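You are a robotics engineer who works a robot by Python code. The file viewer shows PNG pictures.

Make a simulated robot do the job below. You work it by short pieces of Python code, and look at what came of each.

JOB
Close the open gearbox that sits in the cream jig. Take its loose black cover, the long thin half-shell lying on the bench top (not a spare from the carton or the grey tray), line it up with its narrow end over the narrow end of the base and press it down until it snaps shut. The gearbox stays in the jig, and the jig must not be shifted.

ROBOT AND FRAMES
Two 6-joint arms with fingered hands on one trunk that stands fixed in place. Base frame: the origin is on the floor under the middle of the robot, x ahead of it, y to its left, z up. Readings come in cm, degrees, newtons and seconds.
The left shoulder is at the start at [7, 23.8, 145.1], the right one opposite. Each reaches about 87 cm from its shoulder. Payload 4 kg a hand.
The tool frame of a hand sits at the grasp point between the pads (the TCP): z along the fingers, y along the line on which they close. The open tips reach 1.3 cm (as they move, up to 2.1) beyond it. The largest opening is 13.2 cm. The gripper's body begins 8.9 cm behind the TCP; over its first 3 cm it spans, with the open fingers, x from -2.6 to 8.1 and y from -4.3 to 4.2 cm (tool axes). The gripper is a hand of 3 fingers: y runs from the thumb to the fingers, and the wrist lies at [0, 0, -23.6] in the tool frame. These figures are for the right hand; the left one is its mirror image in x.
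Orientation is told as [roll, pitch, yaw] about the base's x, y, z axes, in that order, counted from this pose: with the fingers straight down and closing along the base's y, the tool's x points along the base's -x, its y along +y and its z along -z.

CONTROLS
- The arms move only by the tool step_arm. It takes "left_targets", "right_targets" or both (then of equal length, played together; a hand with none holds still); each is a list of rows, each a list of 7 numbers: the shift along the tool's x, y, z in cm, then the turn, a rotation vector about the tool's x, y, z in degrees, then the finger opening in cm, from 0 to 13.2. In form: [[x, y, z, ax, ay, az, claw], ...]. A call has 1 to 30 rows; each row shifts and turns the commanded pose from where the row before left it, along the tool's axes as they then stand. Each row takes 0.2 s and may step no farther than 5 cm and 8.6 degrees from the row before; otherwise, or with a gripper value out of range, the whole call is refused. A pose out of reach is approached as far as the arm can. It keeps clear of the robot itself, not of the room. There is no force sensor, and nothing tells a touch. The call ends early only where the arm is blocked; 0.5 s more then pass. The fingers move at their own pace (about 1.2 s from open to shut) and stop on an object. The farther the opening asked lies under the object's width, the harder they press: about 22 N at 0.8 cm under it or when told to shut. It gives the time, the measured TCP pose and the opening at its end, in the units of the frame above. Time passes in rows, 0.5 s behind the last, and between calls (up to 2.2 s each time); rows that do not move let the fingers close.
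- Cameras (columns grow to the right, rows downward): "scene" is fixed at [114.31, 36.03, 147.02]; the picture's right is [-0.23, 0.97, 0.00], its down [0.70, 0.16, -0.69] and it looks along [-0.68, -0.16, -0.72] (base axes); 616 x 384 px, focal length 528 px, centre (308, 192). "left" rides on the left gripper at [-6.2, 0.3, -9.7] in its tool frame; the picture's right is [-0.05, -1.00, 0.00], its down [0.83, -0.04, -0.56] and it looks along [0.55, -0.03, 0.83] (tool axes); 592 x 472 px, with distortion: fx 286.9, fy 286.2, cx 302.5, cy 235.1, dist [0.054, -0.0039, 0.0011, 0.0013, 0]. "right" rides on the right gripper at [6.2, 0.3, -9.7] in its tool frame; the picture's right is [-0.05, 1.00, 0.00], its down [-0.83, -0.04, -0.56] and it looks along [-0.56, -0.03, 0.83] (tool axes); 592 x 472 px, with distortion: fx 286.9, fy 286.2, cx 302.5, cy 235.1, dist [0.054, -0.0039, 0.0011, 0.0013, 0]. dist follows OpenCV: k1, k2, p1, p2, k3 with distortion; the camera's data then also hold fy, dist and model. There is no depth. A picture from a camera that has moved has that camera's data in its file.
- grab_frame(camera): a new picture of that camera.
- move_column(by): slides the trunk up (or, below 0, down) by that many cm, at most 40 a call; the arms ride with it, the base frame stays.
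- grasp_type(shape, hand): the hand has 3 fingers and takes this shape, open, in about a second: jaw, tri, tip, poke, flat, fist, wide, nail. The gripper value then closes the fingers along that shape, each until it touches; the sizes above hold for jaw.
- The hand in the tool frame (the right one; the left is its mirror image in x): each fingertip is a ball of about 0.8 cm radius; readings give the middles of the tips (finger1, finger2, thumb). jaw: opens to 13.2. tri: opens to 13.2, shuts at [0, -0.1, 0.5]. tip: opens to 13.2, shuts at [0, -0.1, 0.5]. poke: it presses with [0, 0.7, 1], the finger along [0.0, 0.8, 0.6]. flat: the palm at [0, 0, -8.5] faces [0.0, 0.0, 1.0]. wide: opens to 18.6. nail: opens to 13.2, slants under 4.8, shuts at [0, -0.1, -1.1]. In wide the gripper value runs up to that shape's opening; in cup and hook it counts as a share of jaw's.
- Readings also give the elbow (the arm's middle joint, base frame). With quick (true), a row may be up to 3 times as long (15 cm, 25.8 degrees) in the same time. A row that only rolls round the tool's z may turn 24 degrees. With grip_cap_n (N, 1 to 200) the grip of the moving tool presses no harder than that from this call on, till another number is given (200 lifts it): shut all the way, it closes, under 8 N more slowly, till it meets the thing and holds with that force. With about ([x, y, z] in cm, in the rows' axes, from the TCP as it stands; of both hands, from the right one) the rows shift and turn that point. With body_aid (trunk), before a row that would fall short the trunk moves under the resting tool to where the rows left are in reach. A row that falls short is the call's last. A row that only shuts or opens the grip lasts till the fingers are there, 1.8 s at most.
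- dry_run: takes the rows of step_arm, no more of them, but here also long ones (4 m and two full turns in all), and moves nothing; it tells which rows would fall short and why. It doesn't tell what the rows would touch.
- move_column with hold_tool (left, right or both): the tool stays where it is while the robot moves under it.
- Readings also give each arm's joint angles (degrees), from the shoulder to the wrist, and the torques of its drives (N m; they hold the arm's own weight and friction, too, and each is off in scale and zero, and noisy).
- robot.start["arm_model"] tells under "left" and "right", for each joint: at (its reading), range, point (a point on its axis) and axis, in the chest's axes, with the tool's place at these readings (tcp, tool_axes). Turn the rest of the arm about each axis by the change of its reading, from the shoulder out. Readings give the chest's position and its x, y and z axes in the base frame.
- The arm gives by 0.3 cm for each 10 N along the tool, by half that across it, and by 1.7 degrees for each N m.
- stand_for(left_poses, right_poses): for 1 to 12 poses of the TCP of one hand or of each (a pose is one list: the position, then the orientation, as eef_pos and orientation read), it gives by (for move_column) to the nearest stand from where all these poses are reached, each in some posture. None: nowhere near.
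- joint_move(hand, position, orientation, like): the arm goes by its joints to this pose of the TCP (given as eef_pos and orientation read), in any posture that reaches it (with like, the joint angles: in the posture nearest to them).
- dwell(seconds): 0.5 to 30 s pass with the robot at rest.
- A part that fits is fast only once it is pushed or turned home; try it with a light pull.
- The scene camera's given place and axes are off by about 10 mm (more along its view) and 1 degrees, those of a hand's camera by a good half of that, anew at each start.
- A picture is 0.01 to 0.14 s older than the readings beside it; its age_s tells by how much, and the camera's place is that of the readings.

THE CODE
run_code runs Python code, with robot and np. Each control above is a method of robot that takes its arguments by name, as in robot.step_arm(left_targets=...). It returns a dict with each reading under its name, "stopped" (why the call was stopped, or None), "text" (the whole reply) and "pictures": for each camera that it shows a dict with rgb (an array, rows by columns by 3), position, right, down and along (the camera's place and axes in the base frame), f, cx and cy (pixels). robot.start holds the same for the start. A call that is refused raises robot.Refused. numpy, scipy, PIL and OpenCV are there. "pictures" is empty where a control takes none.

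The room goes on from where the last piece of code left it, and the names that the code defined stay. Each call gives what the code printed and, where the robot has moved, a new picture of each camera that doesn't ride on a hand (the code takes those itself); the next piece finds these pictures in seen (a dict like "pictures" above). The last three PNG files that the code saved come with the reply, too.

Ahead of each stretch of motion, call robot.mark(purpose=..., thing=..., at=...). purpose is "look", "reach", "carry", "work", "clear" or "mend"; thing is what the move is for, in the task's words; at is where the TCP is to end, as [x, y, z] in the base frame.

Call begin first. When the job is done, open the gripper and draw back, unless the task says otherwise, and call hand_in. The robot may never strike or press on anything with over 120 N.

Request:
begin()

```text
The code runs in /workdir/runs/start0.
time: 0.0
left_eef_pos: [35.99, 52.78, 102.24]
left_orientation: [-0.2, 0.1, 0.0]
left_opening: 13.22
left_shape: jaw
left_fingertips: [[-1.18, 7.41, 0.5], [1.16, 7.46, 0.46], [0.04, -7.51, 0.41]]
left_joint angles: [-30.9, 87.1, 0.0, 101.0, 80.7, -60.3, 102.6]
left_joint torques: [5.38, 12.67, 0.02, 0.46, 0.01, 0.06, -0.1]
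left_elbow: [8.48, 55.92, 141.86]
right_eef_pos: [43.33, -23.7, 90.3]
right_orientation: [-0.2, 0.1, -0.1]
right_opening: 13.19
right_shape: jaw
right_fingertips: [[1.2, 7.38, 0.49], [-1.18, 7.39, 0.48], [0.04, -7.51, 0.43]]
right_joint angles: [2.5, 0.0, 0.0, 94.2, 0.0, -96.7, -90.0]
right_joint torques: [7.91, -0.51, 0.24, 6.73, 0.03, -0.05, 0.03]
right_elbow: [11.19, -23.63, 113.06]
trunk travel left (down, up): [-89.6, 4.4]
chest position: [0.34, 0.26, 145.01]
chest axes: [[1.0, 0.0, -0.0017], [0.0, 1.0, -0.0012], [0.0017, 0.0012, 1.0]]
at 0 s; pictures: scene
```

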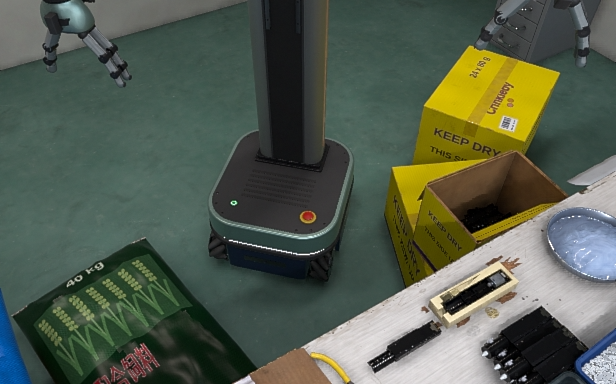

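```python
from PIL import Image
import cv2, json
print(robot.start.keys())
P=robot.start['pictures']['scene']
print({k:v for k,v in P.items() if k!='rgb'})
def save(a,name,box=None,s=1):
    im=Image.fromarray(a)
    if box: im=im.crop(box)
    if s!=1: im=im.resize((int(im.width*s),int(im.height*s)),Image.BICUBIC)
    im.save(name)
save(P['rgb'],'s0.png',(340,220,616,384),5)
r=robot.grab_frame(camera='left'); print(r['text']); L0=r['pictures']['left']; save(L0['rgb'],'l0.png',s=2)
print({k:v for k,v in L0.items() if k!='rgb'})
r=robot.grab_frame(camera='right'); R0=r['pictures']['right']; save(R0['rgb'],'r0.png',s=2)
print(robot.start['arm_model'])
```

```text
dict_keys(['stopped', 'text', 'time', 'left_eef_pos', 'left_orientation', 'left_opening', 'left_shape', 'left_fingertips', 'left_joint angles', 'left_joint torques', 'left_elbow', 'right_eef_pos', 'right_orientation', 'right_opening', 'right_shape', 'right_fingertips', 'right_joint angles', 'right_joint torques', 'right_elbow', 'trunk travel left (down, up)', 'chest position', 'chest axes', 'pictures', 'arm_model'])
{'position': array([114.31,  36.03, 147.02]), 'right': array([-0.2272,  0.9738,  0.    ]), 'down': array([ 0.7015,  0.1637, -0.6936]), 'along': array([-0.6755, -0.1576, -0.7203]), 'f': 527.5, 'cx': 308.0, 'cy': 192.0, 'age_s': 0.134}
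taken
{'position': array([ 42.19,  53.15, 112.02]), 'right': array([ 5.270e-02, -9.986e-01,  9.000e-04]), 'down': array([-0.8292, -0.0433,  0.5572]), 'along': array([-0.5565, -0.0301, -0.8303]), 'f': 286.9, 'cx': 302.5, 'cy': 235.1, 'fy': 286.2, 'dist': array([ 0.054 , -0.0039,  0.0011,  0.0013,  0.    ]), 'model': 'radial', 'age_s': 0.139}
{'left': {'at': [-30.94, 87.1, 0.0, 101.01, 80.7, -60.25, 102.64], 'range': [[-66.0, 170.0], [-23.0, 147.0], [0.0, 0.0], [2.0, 144.0], [-164.0, 164.0], [-115.0, 115.0], [-172.0, 172.0]], 'point': [[6.76, 16.61, 0.08], [6.76, 23.59, 0.08], [6.51, 33.2, -0.32], [8.49, 55.61, -2.81], [17.47, 56.62, -8.22], [35.65, 52.55, -18.84], [35.66, 52.55, -24.34]], 'axis': [[0.0, -1.0, -0.0012], [0.8586, 0.0006, -0.5127], [0.0, 0.0, 0.0], [-0.5121, -0.0496, -0.8575], [-0.8477, 0.1901, 0.4952], [-0.2194, -0.9756, -0.0011], [-0.0013, -0.0008, 1.0]], 'slides': [False, False, False, False, False, False, False], 'tcp': [35.68, 52.57, -42.48], 'tool_axes': [[-1.0, 0.0006, -0.0013], [0.0006, 1.0, 0.0008], [0.0013, 0.0008, -1.0]]}, 'right': {'at': [2.54, 0.04, 0.0, 94.23, 0.05, -96.73, -89.99], 'range': [[-66.0, 170.0], [-23.0, 147.0], [0.0, 0.0], [2.0, 144.0], [-164.0, 164.0], [-115.0, 115.0], [-172.0, 172.0]], 'point': [[6.76, -16.96, 0.03], [6.76, -23.94, 0.03], [7.2, -23.94, -9.58], [11.22, -23.93, -31.86], [21.6, -23.93, -33.62], [42.9, -23.93, -31.06], [42.91, -23.92, -36.56]], 'axis': [[0.0, -1.0, -0.0012], [-0.9989, 0.0001, -0.046], [0.0, 0.0, 0.0], [0.0, -1.0, -0.0005], [0.9928, -0.0001, 0.1196], [0.0001, -1.0, -0.0013], [0.0025, 0.0013, -1.0]], 'slides': [False, False, False, False, False, False, False], 'tcp': [42.96, -23.9, -54.69], 'tool_axes': [[-1.0, 0.0, -0.0025], [0.0, 1.0, 0.0013], [0.0025, 0.0013, -1.0]]}}
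at 0 s; pictures: s0.png, l0.png, r0.png
```

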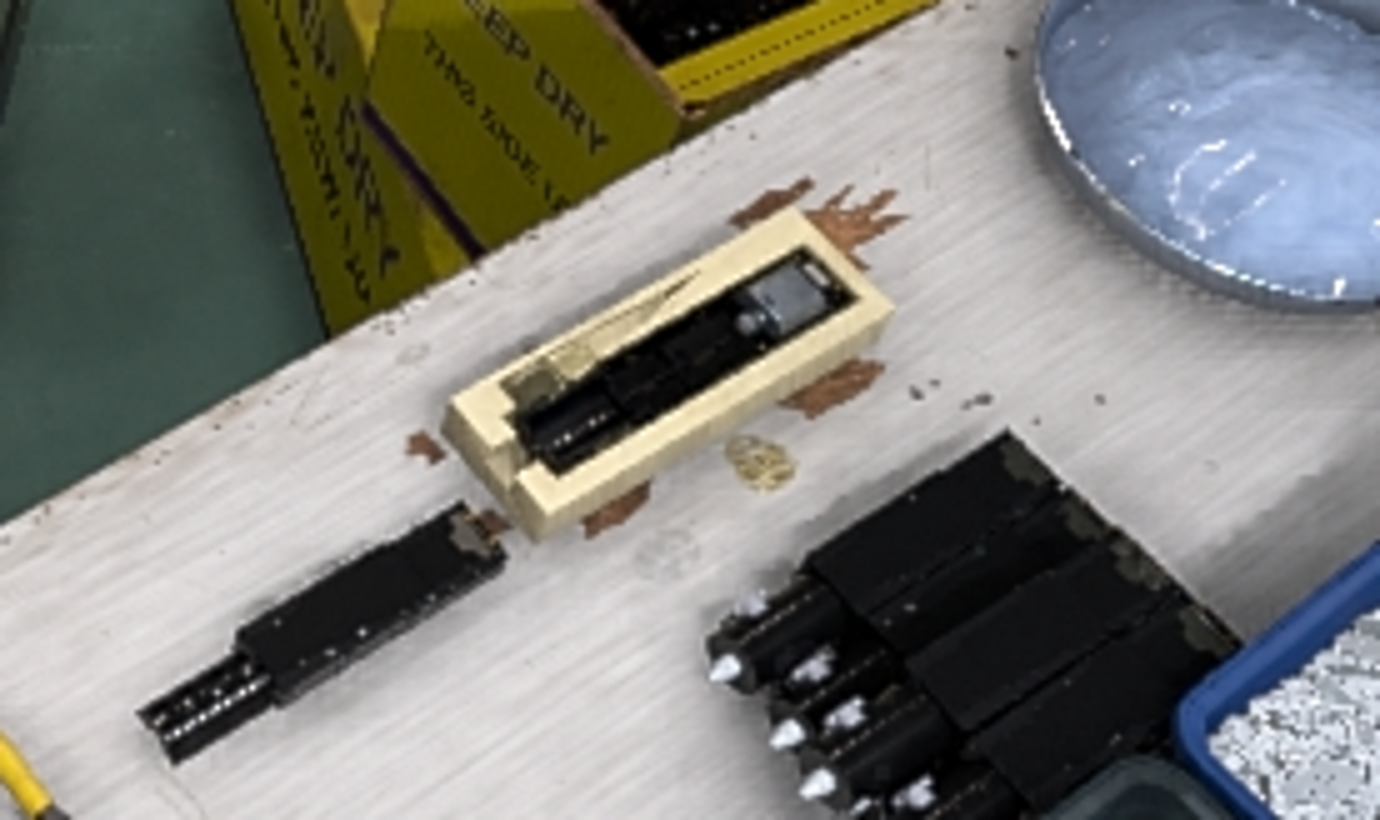

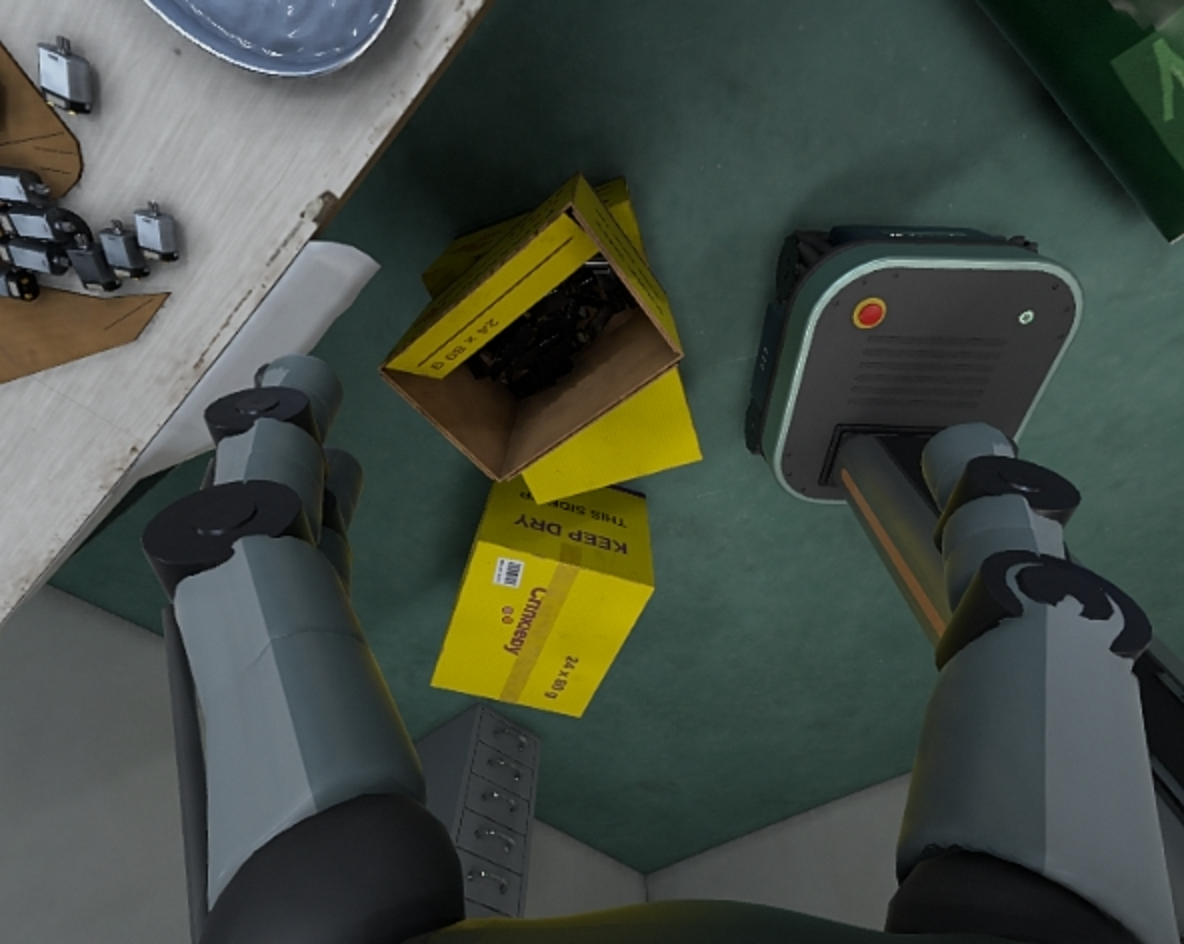

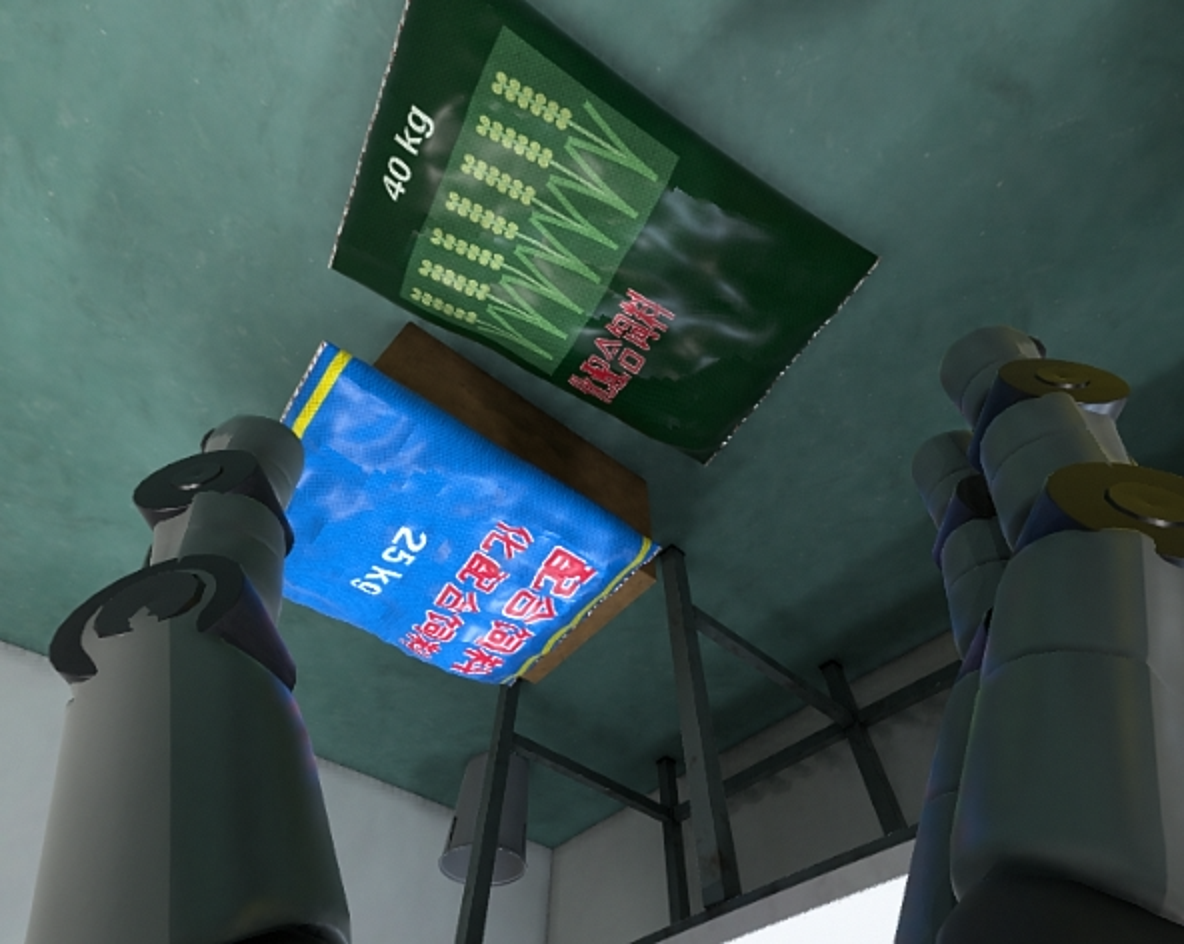

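```python
from scipy.spatial.transform import Rotation as Rot
def ray(C,u,v):
    if 'dist' in C:
        K=np.array([[C['f'],0,C['cx']],[0,C['fy'],C['cy']],[0,0,1]])
        x,y=cv2.undistortPoints(np.array([[[u,v]]],float),K,np.array(C['dist']))[0,0]
    else:
        x=(u-C['cx'])/C['f']; y=(v-C['cy'])/C['f']
    d=C['along']+x*C['right']+y*C['down']
    return np.array(C['position'],float), d/np.linalg.norm(d)
def onz(C,u,v,z):
    o,d=ray(C,u,v); return o+d*(z-o[2])/d[2]
def proj(C,p):
    p=np.atleast_2d(p)-C['position']
    q=np.stack([p@C['right'],p@C['down'],p@C['along']],1)
    x=q[:,0]/q[:,2]; y=q[:,1]/q[:,2]
    if 'dist' in C:
        k1,k2,p1,p2,k3=C['dist']; r2=x*x+y*y; g=1+k1*r2+k2*r2*r2
        x,y=x*g+2*p1*x*y+p2*(r2+2*x*x), y*g+p1*(r2+2*y*y)+2*p2*x*y
        return np.stack([C['f']*x+C['cx'],C['fy']*y+C['cy']],1)
    return np.stack([C['f']*x+C['cx'],C['f']*y+C['cy']],1)
def tri(rays):
    A=np.zeros((3,3));b=np.zeros(3)
    for o,d in rays:
        M=np.eye(3)-np.outer(d,d);A+=M;b+=M@o
    p=np.linalg.solve(A,b)
    return p,[float(np.linalg.norm(np.cross(p-o,d))) for o,d in rays]
np.set_printoptions(precision=2,suppress=True)
S0=P
for z in [70,74,78,82,86,90]:
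    a=onz(S0,340+0/5,220+525/5,z); b=onz(S0,340+930/5,220+5/5,z)
    c=onz(L0,480/2,10/2,z); d=onz(L0,10/2,615/2,z)
    n=np.cross(b-a,[0,0,1]); n/=np.linalg.norm(n)
    print(z,a,b,c,d,(c-a)@n,(d-a)@n)
print(tri([ray(S0,308,217),ray(L0,869/2,313/2)]))
print(tri([ray(S0,234,203),ray(L0,1025/2,318/2)]))
save(S0['rgb'],'s0b.png',s=2.5)
```

```text
70 [70.22 31.1  70.  ] [40.09 61.81 70.  ] [44.82 60.3  70.  ] [ -6.46 110.21  70.  ] 2.3233027413335137 0.6774110049383353
74 [72.51 31.36 74.  ] [43.95 60.47 74.  ] [44.57 59.62 74.  ] [ -1.83 104.78  74.  ] -0.14606240497107947 -1.6352771555123624
78 [74.8  31.62 78.  ] [47.8  59.13 78.  ] [44.32 58.94 78.  ] [ 2.8  99.35 78.  ] -2.615427551275655 -3.947965315963046
82 [77.09 31.87 82.  ] [51.66 57.79 82.  ] [44.07 58.26 82.  ] [ 7.43 93.92 82.  ] -5.084792697580244 -6.260653476413715
86 [79.38 32.13 86.  ] [55.51 56.45 86.  ] [43.82 57.58 86.  ] [12.07 88.49 86.  ] -7.554157843884827 -8.573341636864406
90 [81.67 32.38 90.  ] [59.37 55.11 90.  ] [43.57 56.9  90.  ] [16.7  83.05 90.  ] -10.023522990189417 -10.886029797315103
(array([16.46, 13.73, 31.51]), [0.78646245671378, 0.7864624567137904])
(array([16.03, -8.84, 30.85]), [1.2199781885646808, 1.2199781885646752])
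at 0 s; pictures: s0b.png
```

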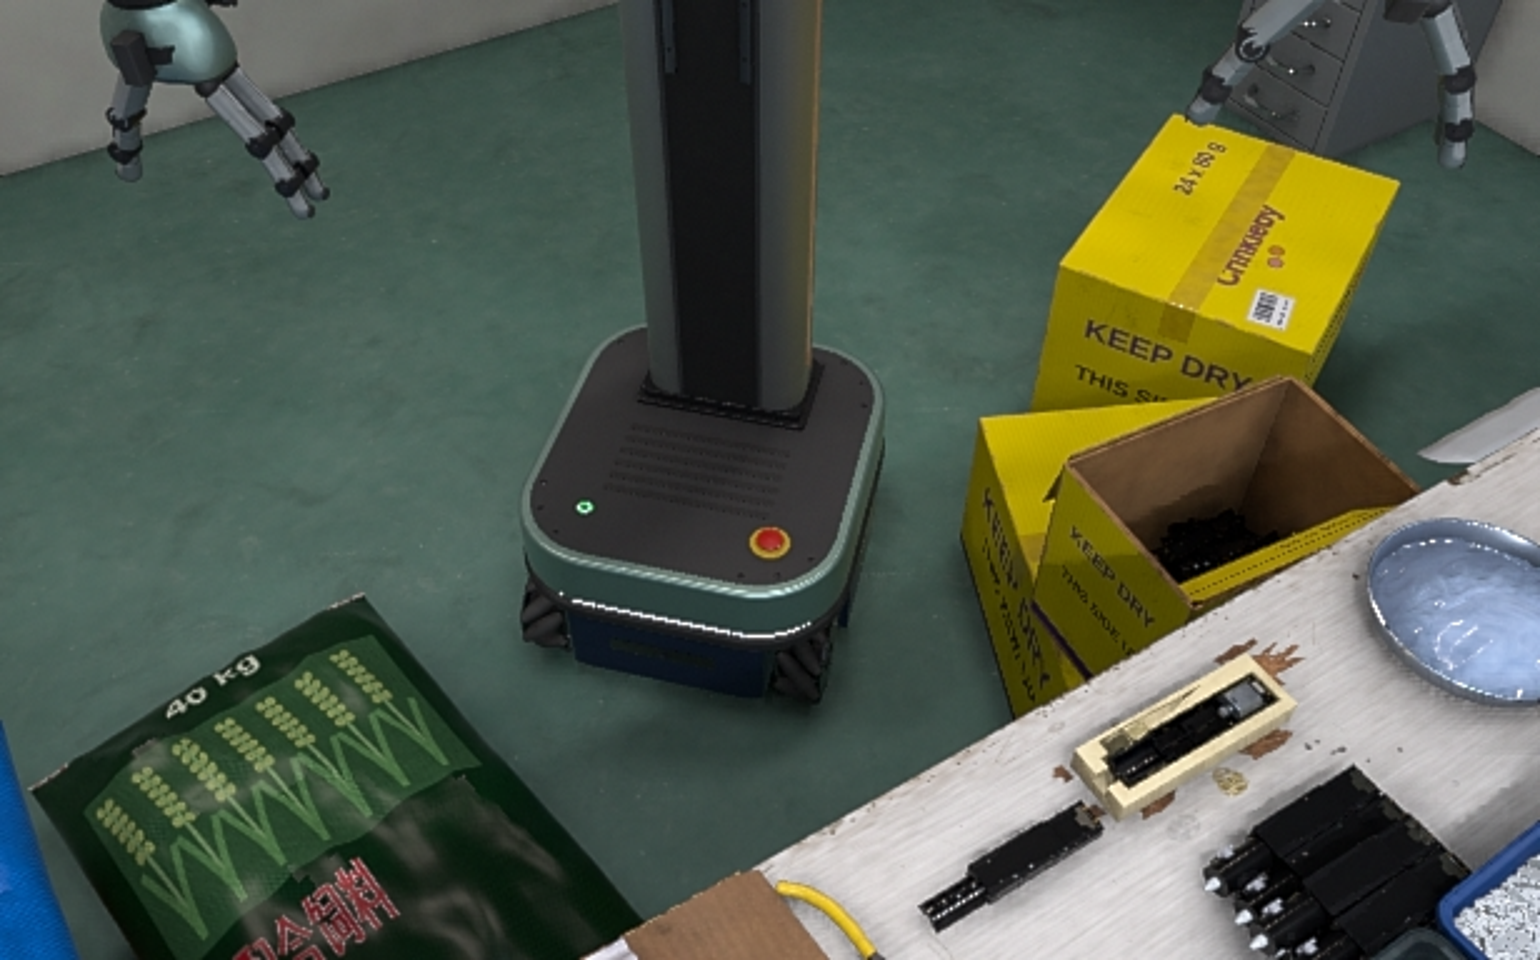

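```python
def sp(x,y,z): return onz(S0,340+(x+.5)/5-.5,220+(y+.5)/5-.5,z)
zb=73.3
for n,(x,y,h) in dict(c1=(140,712,1),c2=(175,762,0),c3=(462,503,1.2),c4=(505,560,.6),c5=(236,632,1.2),c6=(278,692,1),
  j1=(450,398,2.5),j2=(545,510,2.5),j3=(893,303,2.5),j4=(793,207,2.5),j2b=(535,543,0),b1=(515,422,2.5),b2=(555,472,2.5),b3=(858,296,2.5),b4=(805,247,2.5)).items():
    print(n,sp(x,y,zb+h))
print(tri([ray(S0,1455/2.5,478/2.5),ray(L0,322/2,198/2)]))
print(tri([ray(S0,1420/2.5,455/2.5),ray(L0,380/2,265/2)]))
```

```text
c1 [77.71 36.43 74.3 ]
c2 [78.5  37.66 73.3 ]
c3 [68.75 45.09 74.5 ]
c4 [70.06 46.59 73.9 ]
c5 [74.65 38.83 74.5 ]
c6 [76.17 40.28 74.3 ]
j1 [65.91 44.31 75.8 ]
j2 [69.24 47.4  75.8 ]
j3 [59.06 57.99 75.8 ]
j4 [55.86 54.9  75.8 ]
j2b [68.89 47.55 73.3 ]
b1 [66.32 46.34 75.8 ]
b2 [67.84 47.64 75.8 ]
b3 [59.04 56.89 75.8 ]
b4 [57.44 55.26 75.8 ]
(array([35.64, 69.78, 75.55]), [0.747117271228519, 0.7471172712285431])
(array([31.68, 68.01, 73.83]), [0.9782289718559163, 0.9782289718558861])
at 0 s; pictures: none, as the robot has not moved
```

```python
R00=np.diag([-1.,1,-1])
def ori2R(o): return Rot.from_euler('xyz',o,degrees=True).as_matrix()@R00
def R2ori(R): return Rot.from_matrix(R@R00.T).as_euler('xyz',degrees=True)
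def mkR(yaw,ly=0,lx=0):
    # ly: wrist leans toward tool +x ; lx: wrist leans toward tool -y
    return Rot.from_euler('z',yaw,degrees=True).as_matrix()@R00@Rot.from_euler('y',-ly,degrees=True).as_matrix()@Rot.from_euler('x',-lx,degrees=True).as_matrix()
R=mkR(-45,30,0); print(R, R2ori(R)); print(mkR(-45,0,10))
for g in [(73.5,41.5),(72.3,42.8),(71,44)]:
  for ly,lx in [(0,0),(10,0),(15,0),(20,0),(25,0),(30,0),(35,0),(10,5),(10,8),(15,5),(20,5),(5,10)]:
    R=mkR(-45,ly,lx); p=np.array([*g,74.5]); w=p-23.6*R[:,2]
    r=robot.stand_for(left_poses=[list(map(float,[*p,*R2ori(R)]))])
    print(g,ly,lx,round(float(np.hypot(w[0]-7.1,w[1]-23.85)),1),r.get('by'),r['text'][:100].replace('\n',' '))
```

```text
[[-0.61  0.71  0.35]
 [ 0.61  0.71 -0.35]
 [-0.5   0.   -0.87]] [  0. -30. -45.]
[[-0.71  0.7   0.12]
 [ 0.71  0.7   0.12]
 [ 0.    0.17 -0.98]]
(73.5, 41.5) 0 0 68.7 None by: None
(73.5, 41.5) 10 0 66.7 None by: None
(73.5, 41.5) 15 0 65.9 None by: None
(73.5, 41.5) 20 0 65.0 None by: None
(73.5, 41.5) 25 0 64.3 None by: None
(73.5, 41.5) 30 0 63.6 None by: None
(73.5, 41.5) 35 0 63.0 None by: None
(73.5, 41.5) 10 5 64.9 None by: None
(73.5, 41.5) 10 8 63.9 None by: None
(73.5, 41.5) 15 5 64.0 None by: None
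(73.5, 41.5) 20 5 63.2 None by: None
(73.5, 41.5) 5 10 64.1 None by: None
(72.3, 42.8) 0 0 67.9 None by: None
(72.3, 42.8) 10 0 66.0 None by: None
(72.3, 42.8) 15 0 65.2 None by: None
(72.3, 42.8) 20 0 64.4 None by: None
(72.3, 42.8) 25 0 63.7 None by: None
(72.3, 42.8) 30 0 63.1 None by: None
(72.3, 42.8) 35 0 62.5 None by: None
(72.3, 42.8) 10 5 64.2 None by: None
(72.3, 42.8) 10 8 63.1 None by: None
(72.3, 42.8) 15 5 63.3 None by: None
(72.3, 42.8) 20 5 62.5 None by: None
(72.3, 42.8) 5 10 63.3 None by: None
(71, 44) 0 0 67.0 None by: None
(71, 44) 10 0 65.2 None by: None
(71, 44) 15 0 64.4 None by: None
(71, 44) 20 0 63.7 None by: None
(71, 44) 25 0 63.0 None by: None
(71, 44) 30 0 62.4 None by: None
(71, 44) 35 0 61.9 None by: None
(71, 44) 10 5 63.3 None by: None
(71, 44) 10 8 62.2 None by: None
(71, 44) 15 5 62.5 None by: None
(71, 44) 20 5 61.8 None by: None
(71, 44) 5 10 62.4 None by: None
at 0 s; pictures: scene
```

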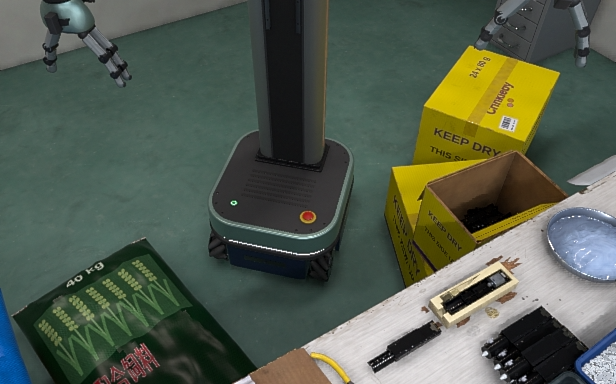

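```python
from scipy.optimize import least_squares
AM=robot.start['arm_model']
def fk(q,side='left',chest=np.array([0.34,0.26,145.01]),full=False):
    m=AM[side]; R=np.eye(3); t=np.zeros(3); pts=[]
    for i in range(7):
        a=np.array(m['axis'][i]); p=np.array(m['point'][i]); pts.append(R@p+t+chest)
        if np.linalg.norm(a)<.5: continue
        Ri=Rot.from_rotvec(a/np.linalg.norm(a)*np.radians(q[i]-m['at'][i])).as_matrix()
        t=R@(p-Ri@p)+t; R=R@Ri
    p=R@np.array(m['tcp'])+t+chest; Rt=R@np.array(m['tool_axes']).T
    return (p,Rt,np.array(pts)) if full else (p,Rt)
q0=np.array(AM['left']['at'])
for e in [2,5,10,15,20,30,40,60]:
    q=q0.copy(); q[3]=e; p,R,pts=fk(q,full=True); print(e,np.linalg.norm(pts[5]-pts[1]), np.linalg.norm(p-pts[5]))
for g in [(55,50),(58,50),(60,51),(62.5,51),(64,50),(66,48)]:
  for ly,lx in [(0,0),(15,0),(30,0),(45,0)]:
    R=mkR(-45,ly,lx); p=np.array([*g,76.5]); w=p-23.6*R[:,2]
    r=robot.stand_for(left_poses=[list(map(float,[*p,*R2ori(R)]))])
    print(g,ly,lx,round(float(np.hypot(w[0]-7.1,w[1]-23.85)),1),r.get('by'))
```

```text
2 63.696426737398 23.640027495753884
5 63.80212725980393 23.64002749575389
10 63.881108184167346 23.640027495753888
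15 63.83849557079882 23.640027495753895
20 63.674370550844635 23.640027495753895
30 62.983063975674305 23.640027495753895
40 61.81245077216807 23.64002749575389
60 58.07252935756037 23.64002749575389
(55, 50) 0 0 54.6 -40.0
(55, 50) 15 0 53.2 -40.0
(55, 50) 30 0 52.5 -50.0
(55, 50) 45 0 52.4 -50.0
(58, 50) 0 0 57.2 -40.0
(58, 50) 15 0 55.7 -40.0
(58, 50) 30 0 54.8 -50.0
(58, 50) 45 0 54.5 -50.0
(60, 51) 0 0 59.5 -40.0
(60, 51) 15 0 57.9 -40.0
(60, 51) 30 0 57.0 -50.0
(60, 51) 45 0 56.6 -50.0
(62.5, 51) 0 0 61.7 None
(62.5, 51) 15 0 60.0 -40.0
(62.5, 51) 30 0 58.9 -40.0
(62.5, 51) 45 0 58.5 -50.0
(64, 50) 0 0 62.6 None
(64, 50) 15 0 60.8 None
(64, 50) 30 0 59.6 -40.0
(64, 50) 45 0 58.9 -50.0
(66, 48) 0 0 63.7 None
(66, 48) 15 0 61.6 None
(66, 48) 30 0 60.1 -50.0
(66, 48) 45 0 59.3 -50.0
at 0 s; pictures: scene
```

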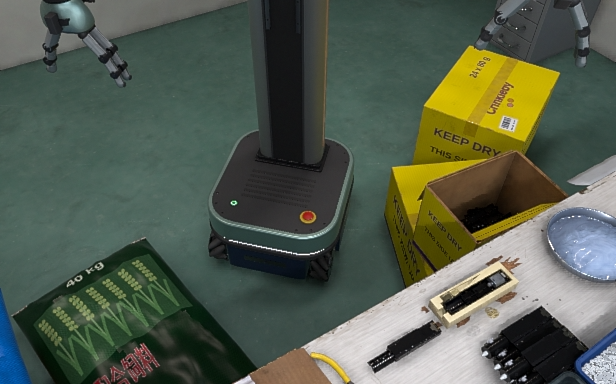

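```python
def rows_between(p0,R0,p1,R1,claw,n=1):
    rows=[]; rv=Rot.from_matrix(R0.T@R1).as_rotvec()
    Rc=R0.copy()
    for i in range(n):
        d=Rc.T@((p1-p0)/n)
        rows.append([*map(float,d),*map(float,np.degrees(rv/n)),float(claw)])
        Rc=Rc@Rot.from_rotvec(rv/n).as_matrix()
    return rows
pL=np.array(robot.start['left_eef_pos']); RL=ori2R(robot.start['left_orientation'])
for g,ly,lx in [((62.5,51),0,0),((64,50),0,0),((66,48),0,0),((72.3,42.8),30,0),((72.3,42.8),35,0),((72.3,42.8),45,0),((72.3,42.8),20,5),((72.3,42.8),20,12)]:
    R=mkR(-45,ly,lx); p=np.array([*g,74.5+47]); w=p-23.6*R[:,2]
    r=robot.dry_run(left_targets=rows_between(pL,RL,p,R,5,10))
    print(g,ly,lx,round(float(np.linalg.norm(w-[7.1,23.85,145.1])),1),r['text'])
```

```text
(62.5, 51) 0 0 61.7 left hand would fall short: row 9, 10 (row 9: joint 2 at its end (1 is at the shoulder); short by 2.3 cm and 3.0 degrees; another posture of the arm reaches the last pose; with body_aid the robot looks for a place from which the rows are in reach)
left fingertips at the last pose, as now bent (base frame): [[68.4, 55.3, 121.2], [66.7, 57.0, 121.2], [57.0, 45.6, 121.3]]
(64, 50) 0 0 62.6 every row is in reach
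left fingertips at the last pose, as now bent (base frame): [[69.9, 54.3, 121.2], [68.2, 56.0, 121.2], [58.5, 44.6, 121.3]]
(66, 48) 0 0 63.7 every row is in reach
left fingertips at the last pose, as now bent (base frame): [[71.9, 52.2, 121.2], [70.2, 53.9, 121.2], [60.5, 42.6, 121.3]]
(72.3, 42.8) 30 0 63.1 every row is in reach
left fingertips at the last pose, as now bent (base frame): [[78.3, 47.0, 121.9], [76.8, 48.5, 120.7], [67.0, 37.2, 121.3]]
(72.3, 42.8) 35 0 62.7 every row is in reach
left fingertips at the last pose, as now bent (base frame): [[78.3, 47.0, 122.0], [76.9, 48.4, 120.6], [67.0, 37.2, 121.3]]
(72.3, 42.8) 45 0 62.0 every row is in reach
left fingertips at the last pose, as now bent (base frame): [[78.2, 47.0, 122.2], [77.0, 48.3, 120.5], [67.0, 37.2, 121.4]]
(72.3, 42.8) 20 5 62.5 every row is in reach
left fingertips at the last pose, as now bent (base frame): [[78.2, 47.1, 122.3], [76.6, 48.7, 121.5], [67.1, 37.2, 120.7]]
(72.3, 42.8) 20 12 60.0 every row is in reach
left fingertips at the last pose, as now bent (base frame): [[77.9, 47.3, 123.1], [76.3, 48.9, 122.3], [67.5, 37.1, 119.9]]
at 0 s; pictures: scene
```

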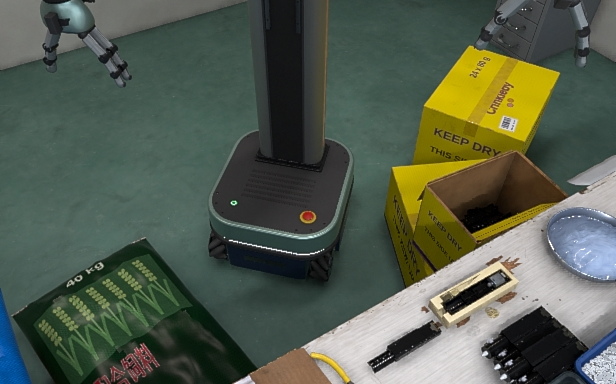

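```python
idx=[0,1,3,4,5,6]
lo=np.array([r[0] for r in AM['left']['range']]);hi=np.array([r[1] for r in AM['left']['range']])
def ik(p,R,cz,qi=(70,25,0,35,0,-95,30),lim=False):
    ch=np.array([.34,.26,cz])
    def f(x):
        q=np.zeros(7);q[idx]=x; pp,RR=fk(q,chest=ch)
        return np.r_[pp-p,20*Rot.from_matrix(RR.T@R).as_rotvec()]
    s=least_squares(f,np.array(qi,float)[idx]); q=np.zeros(7);q[idx]=s.x
    return q,float(np.linalg.norm(s.fun))
for name,p,cz in [('view1',(62,52,88),117),('view2',(62,52,81),110),('pre',(71,44,79),104),('grasp',(71,44,74.5),102),('lift',(71,44,80),102),('above',(60,54.5,80),102),('above',(60,54.5,80),106),('set',(60,54.5,77),102),('pressN',(65.5,48.5,77),104)]:
    for ly,lx in [(10,6),(15,5)]:
        R=mkR(-45,ly,lx); q,e=ik(np.array(p,float),R,cz); print(name,ly,lx,q,round(e,2),fk(q,chest=np.array([.34,.26,cz]),full=True)[2][3])
q1,_=ik(np.array([62,52,116.]),mkR(-45,12,5),145.01)
for t in np.linspace(0,1,8):
    p,R,pts=fk(q0+(q1-q0)*t,full=True); print(p,R2ori(R),pts[3])
for u,v in [(0,310),(147,238),(10,300),(20,383),(255,383)]: print(onz(S0,u,v,15))
print(tri([ray(S0,1068/2.5,463/2.5),ray(L0,682/2,355/2)]),tri([ray(S0,1287/2.5,377/2.5),ray(L0,500/2,482/2)]))
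for u,v in [(505/2,28/2),(330/2,267/2),(878/2,260/2),(705/2,463/2),(325/2,342/2),(660/2,548/2)]: print(onz(R0,u,v,15),onz(R0,u,v,35))
```

```text
view1 10 6 [  49.2    34.88    0.     58.28   30.04 -101.42   28.53] 0.0 [ 29.    42.2  102.22]
view1 15 5 [ 47.66  37.31   0.    58.44  37.33 -99.28  28.86] 0.0 [ 27.99  43.3  102.18]
view2 10 6 [  49.2    34.88    0.     58.28   30.04 -101.42   28.53] 0.0 [29.   42.2  95.22]
view2 15 5 [ 47.66  37.31   0.    58.44  37.33 -99.28  28.86] 0.0 [27.99 43.3  95.18]
pre 10 6 [ 72.22  20.45   0.    29.92  12.47 -93.29  28.3 ] 0.0 [36.64 35.05 97.82]
pre 15 5 [ 69.29  22.6    0.    34.2   19.34 -93.64  28.3 ] 0.0 [35.86 36.17 96.48]
grasp 10 6 [ 70.56  20.34   0.    28.51  12.91 -90.31  28.02] 0.0 [36.46 35.   94.96]
grasp 15 5 [ 67.54  22.46   0.    32.9   19.8  -90.73  27.78] 0.0 [35.64 36.1  93.59]
lift 10 6 [ 75.    20.47   0.    30.15  11.65 -96.16  28.4 ] 0.0 [36.9  35.06 97.27]
lift 15 5 [ 72.05  22.64   0.    34.55  18.51 -96.59  28.64] 0.0 [36.19 36.19 95.88]
above 10 6 [  53.91   39.58    0.     61.2    32.49 -109.63   27.83] 0.0 [28.86 44.29 90.01]
above 15 5 [  52.44   42.13    0.     61.08   39.96 -107.38   28.84] 0.0 [27.8  45.37 90.02]
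above 10 6 [  49.37   39.46    0.     60.92   33.81 -105.04   27.94] 0.0 [27.86 44.23 92.29]
above 15 5 [  47.89   41.94    0.     60.69   41.18 -102.72   28.47] 0.0 [26.83 45.29 92.37]
set 10 6 [  50.42   39.53    0.     61.1    33.56 -106.22   27.97] 0.0 [28.09 44.27 88.69]
set 15 5 [  48.94   42.04    0.     60.9    40.95 -103.9    28.62] 0.0 [27.05 45.33 88.76]
pressN 10 6 [  56.75   28.65    0.     52.2    22.76 -101.61   28.94] 0.0 [32.3  39.23 91.22]
pressN 15 5 [  55.05   31.04    0.     53.29   29.92 -100.04   29.47] 0.0 [31.36 40.39 90.86]
[ 36.02  52.83 102.53] [ 0.05 -0.07 -0.03] [  8.83  55.87 142.2 ]
[ 40.3   57.22 104.71] [ 3.96 -5.55 -4.69] [  8.03  55.4  138.76]
[ 43.7   60.38 106.47] [ 7.08 -8.73 -9.03] [  8.72  54.42 135.12]
[ 46.8   61.99 107.72] [  8.75 -10.28 -13.54] [ 10.92  52.94 131.83]
[ 50.09  61.9  108.76] [  8.87 -10.88 -18.85] [ 14.41  50.98 129.37]
[ 53.83  60.08 110.11] [  7.83 -11.17 -25.6 ] [ 18.88  48.57 128.16]
[ 57.93  56.68 112.36] [  6.29 -11.53 -34.26] [ 23.85  45.76 128.47]
[ 62.  52. 116.] [  5. -12. -45.] [ 28.8   42.59 130.43]
[ 56.11 -67.96  15.  ]
[ 22.16 -38.46  15.  ]
[ 52.53 -67.19  15.  ]
[ 73.89 -49.59  15.  ]
[60.13  9.37 15.  ]
(array([18.99, 43.8 , 54.91]), [0.048045731508291466, 0.04804573150830692]) (array([ 2.86, 64.08, 56.55]), [0.6836823931625858, 0.6836823931626228])
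[ 31.62 -34.75  15.  ] [ 32.89 -32.04  35.  ]
[ 56.82 -63.62  15.  ] [ 52.16 -54.11  35.  ]
[59.89 13.77 15.  ] [54.5   5.05 35.  ]
[92.91 -8.72 15.  ] [ 79.75 -12.14  35.  ]
[ 67.75 -67.99  15.  ] [ 60.51 -57.46  35.  ]
[112.36 -16.59  15.  ] [ 94.61 -18.16  35.  ]
at 0 s; pictures: none, as the robot has not moved
```

```python
def st(r):
    global ST; ST=r
    print('t',r['time'],'pos',r['left_eef_pos'],'ori',r['left_orientation'],'open',r['left_opening'],'q',r['left_joint angles'],'chest',r['chest position'],'stopped',r['stopped'])
    return r
robot.mark(purpose='reach',thing='loose black cover',at=[71,44,74.6])
r=st(robot.joint_move(hand='left',position=[62,52,116],orientation=[5,-12,-45],like=list(map(float,q1))))
r=st(robot.move_column(by=-27))
r=robot.grab_frame(camera='left'); L1=r['pictures']['left']; save(L1['rgb'],'l1.png',s=2.5)
print(r['text'])
```

```text
t 4.5 pos [62.01, 51.96, 115.94] ori [5.0, -12.0, -44.9] open 13.22 q [49.0, 36.0, 0.0, 58.2, 33.1, -101.3, 28.7] chest [0.4, 0.15, 145.06] stopped None
t 8.4 pos [61.86, 51.96, 89.08] ori [5.0, -12.0, -44.9] open 13.22 q [48.9, 36.1, 0.0, 58.3, 33.2, -101.2, 28.7] chest [0.24, 0.09, 118.24] stopped None
taken
at 8 s; pictures: scene, l1.png
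```

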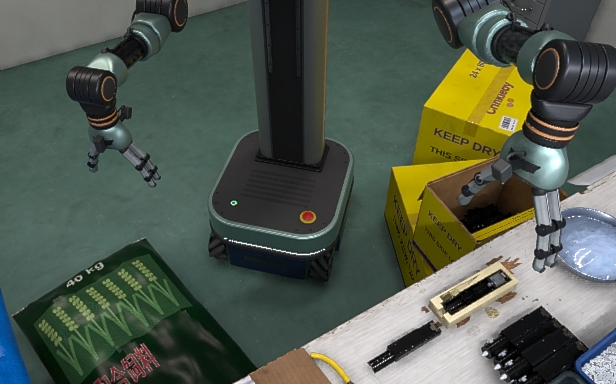

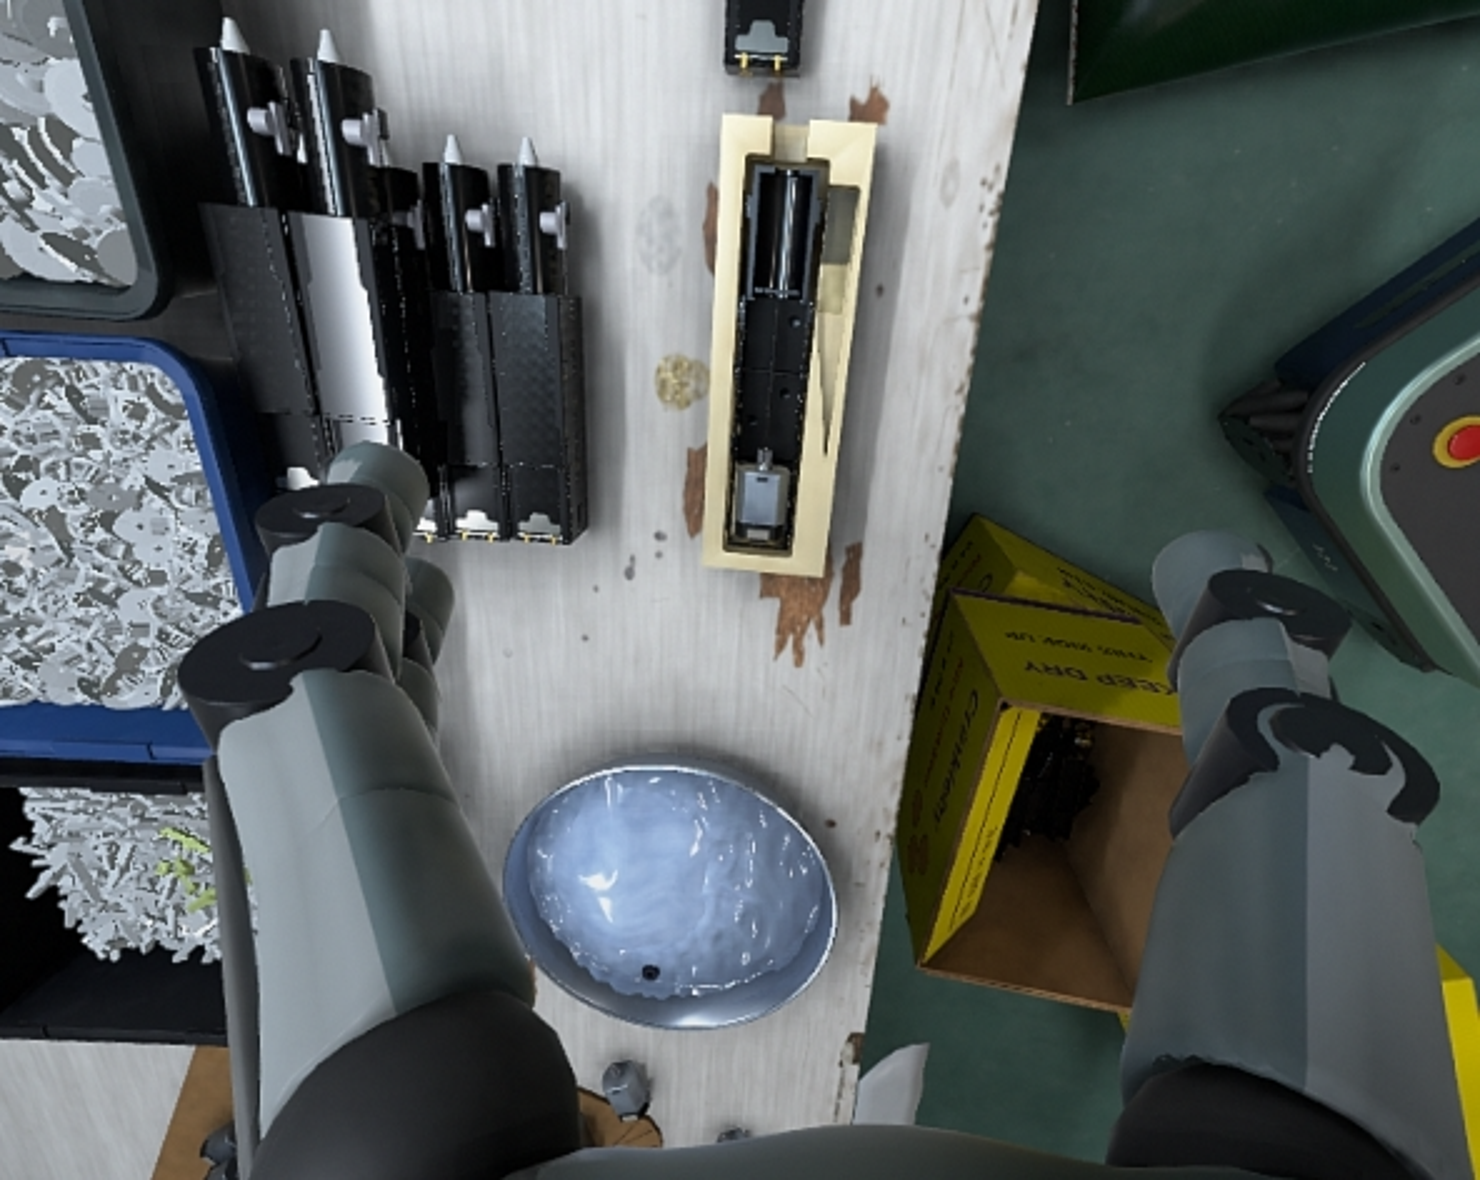

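```python
def gam(a,g=0.6): return (255*(a/255.)**g).astype(np.uint8)
def zoom(C,box,s,name,g=0.6,grid=10,marks=None):
    from PIL import ImageDraw
    a=C['rgb'] if isinstance(C,dict) else C
    im=Image.fromarray(gam(a,g)).crop(box); im=im.resize((im.width*s,im.height*s),Image.BICUBIC)
    d=ImageDraw.Draw(im)
    for x in range(-(-box[0]//grid)*grid,box[2],grid):
        X=(x-box[0]+.5)*s; d.line([X,0,X,8],fill=(255,0,0)); d.text((X+2,8),str(x),fill=(255,0,0))
    for y in range(-(-box[1]//grid)*grid,box[3],grid):
        Y=(y-box[1]+.5)*s; d.line([0,Y,8,Y],fill=(255,0,0)); d.text((10,Y-5),str(y),fill=(255,0,0))
    if marks is not None:
        for poly,col in marks:
            pts=[((u-box[0]+.5)*s,(v-box[1]+.5)*s) for u,v in poly]
            if len(pts)>1: d.line(pts,fill=col,width=1)
            else: d.ellipse([pts[0][0]-3,pts[0][1]-3,pts[0][0]+3,pts[0][1]+3],outline=col)
    im.save(name)
zoom(L1,(255,0,375,125),9,'a.png'); zoom(L1,(255,115,375,240),9,'b.png')
S1=seen['scene']
def l1(x,y): return ray(L1,(x+.5)/2.5-.5,(y+.5)/2.5-.5)
def s0(x,y): return ray(S0,340+(x+.5)/5-.5,220+(y+.5)/5-.5)
for n,a,b in [('j1',(877,123),(450,398)),('j2',(723,114),(545,510)),('j3',(703,565),(893,303)),('j4',(825,575),(793,207)),('coin',(681,381),(760,463)),('spot',(629,572),(982,399)),('spot2',(585,637),(1100,399)),('spot3',(830,823),(1012,52)),('chip',(870,103),(425,446))]:
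    print(n,tri([l1(*a),s0(*b)]))
print({k:v for k,v in L1.items() if k!='rgb'})
```

```text
j1 (array([66.61, 44.47, 76.66]), [0.2805332202156918, 0.28053322021569044])
j2 (array([69.67, 47.5 , 76.41]), [0.20355955662285066, 0.20355955662282252])
j3 (array([60.47, 57.11, 77.46]), [0.35406000469996685, 0.3540600046999861])
j4 (array([57.9 , 53.95, 78.26]), [0.2982562347674896, 0.2982562347674658])
coin (array([65.44, 53.87, 74.84]), [0.125578163732455, 0.12557816373245975])
spot (array([61.57, 60.5 , 74.75]), [0.4021249154509434, 0.40212491545092593])
spot2 (array([60.59, 64.17, 74.37]), [0.5353604211263422, 0.5353604211263486])
spot3 (array([48.32, 61.53, 76.2 ]), [0.8465173189569724, 0.8465173189569624])
chip (array([67.32, 44.03, 74.86]), [0.26478005069328814, 0.264780050693271])
{'position': array([64.28, 48.84, 99.88]), 'right': array([-0.65, -0.75, -0.07]), 'down': array([-0.72,  0.59,  0.36]), 'along': array([-0.23,  0.29, -0.93]), 'f': 286.9, 'cx': 302.5, 'cy': 235.1, 'fy': 286.2, 'dist': array([ 0.05, -0.  ,  0.  ,  0.  ,  0.  ]), 'model': 'radial', 'age_s': 0.117}
at 8 s; pictures: a.png, b.png
```

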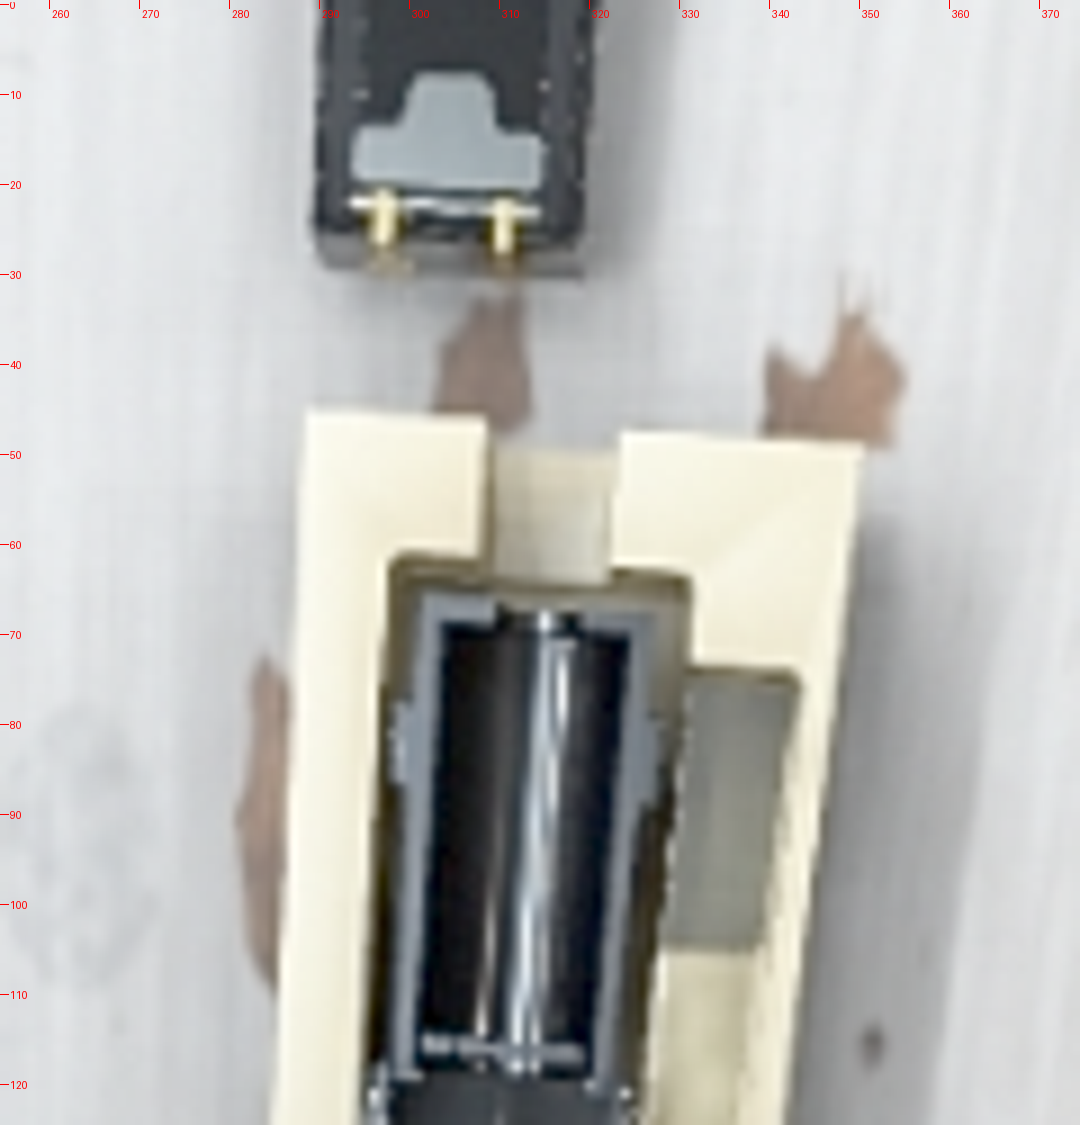

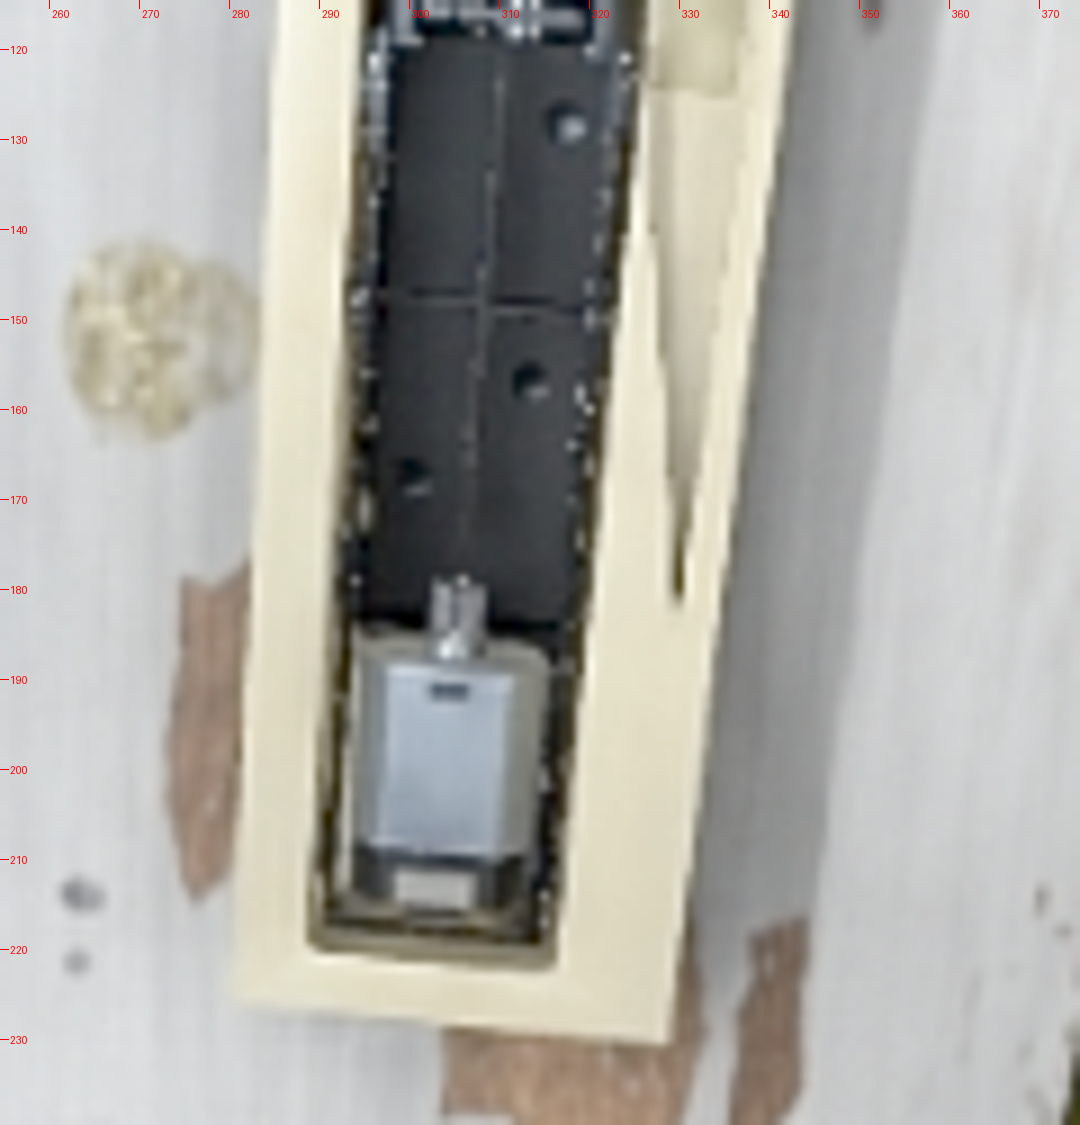

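```python
r=st(robot.move_column(by=-7.5))
r=robot.grab_frame(camera='left'); L2=r['pictures']['left']; save(L2['rgb'],'l2.png',s=2)
T2=(np.array(ST['left_eef_pos']),ori2R(ST['left_orientation']))
zoom(L2,(250,0,400,150),8,'a.png'); zoom(L2,(250,140,400,290),8,'b.png')
```

```text
t 9.9 pos [61.89, 52.01, 81.55] ori [5.0, -12.0, -44.9] open 13.22 q [49.3, 36.0, 0.0, 58.2, 33.0, -101.4, 28.6] chest [0.24, 0.16, 110.53] stopped None
at 10 s; pictures: scene, l2.png, a.png, b.png
```

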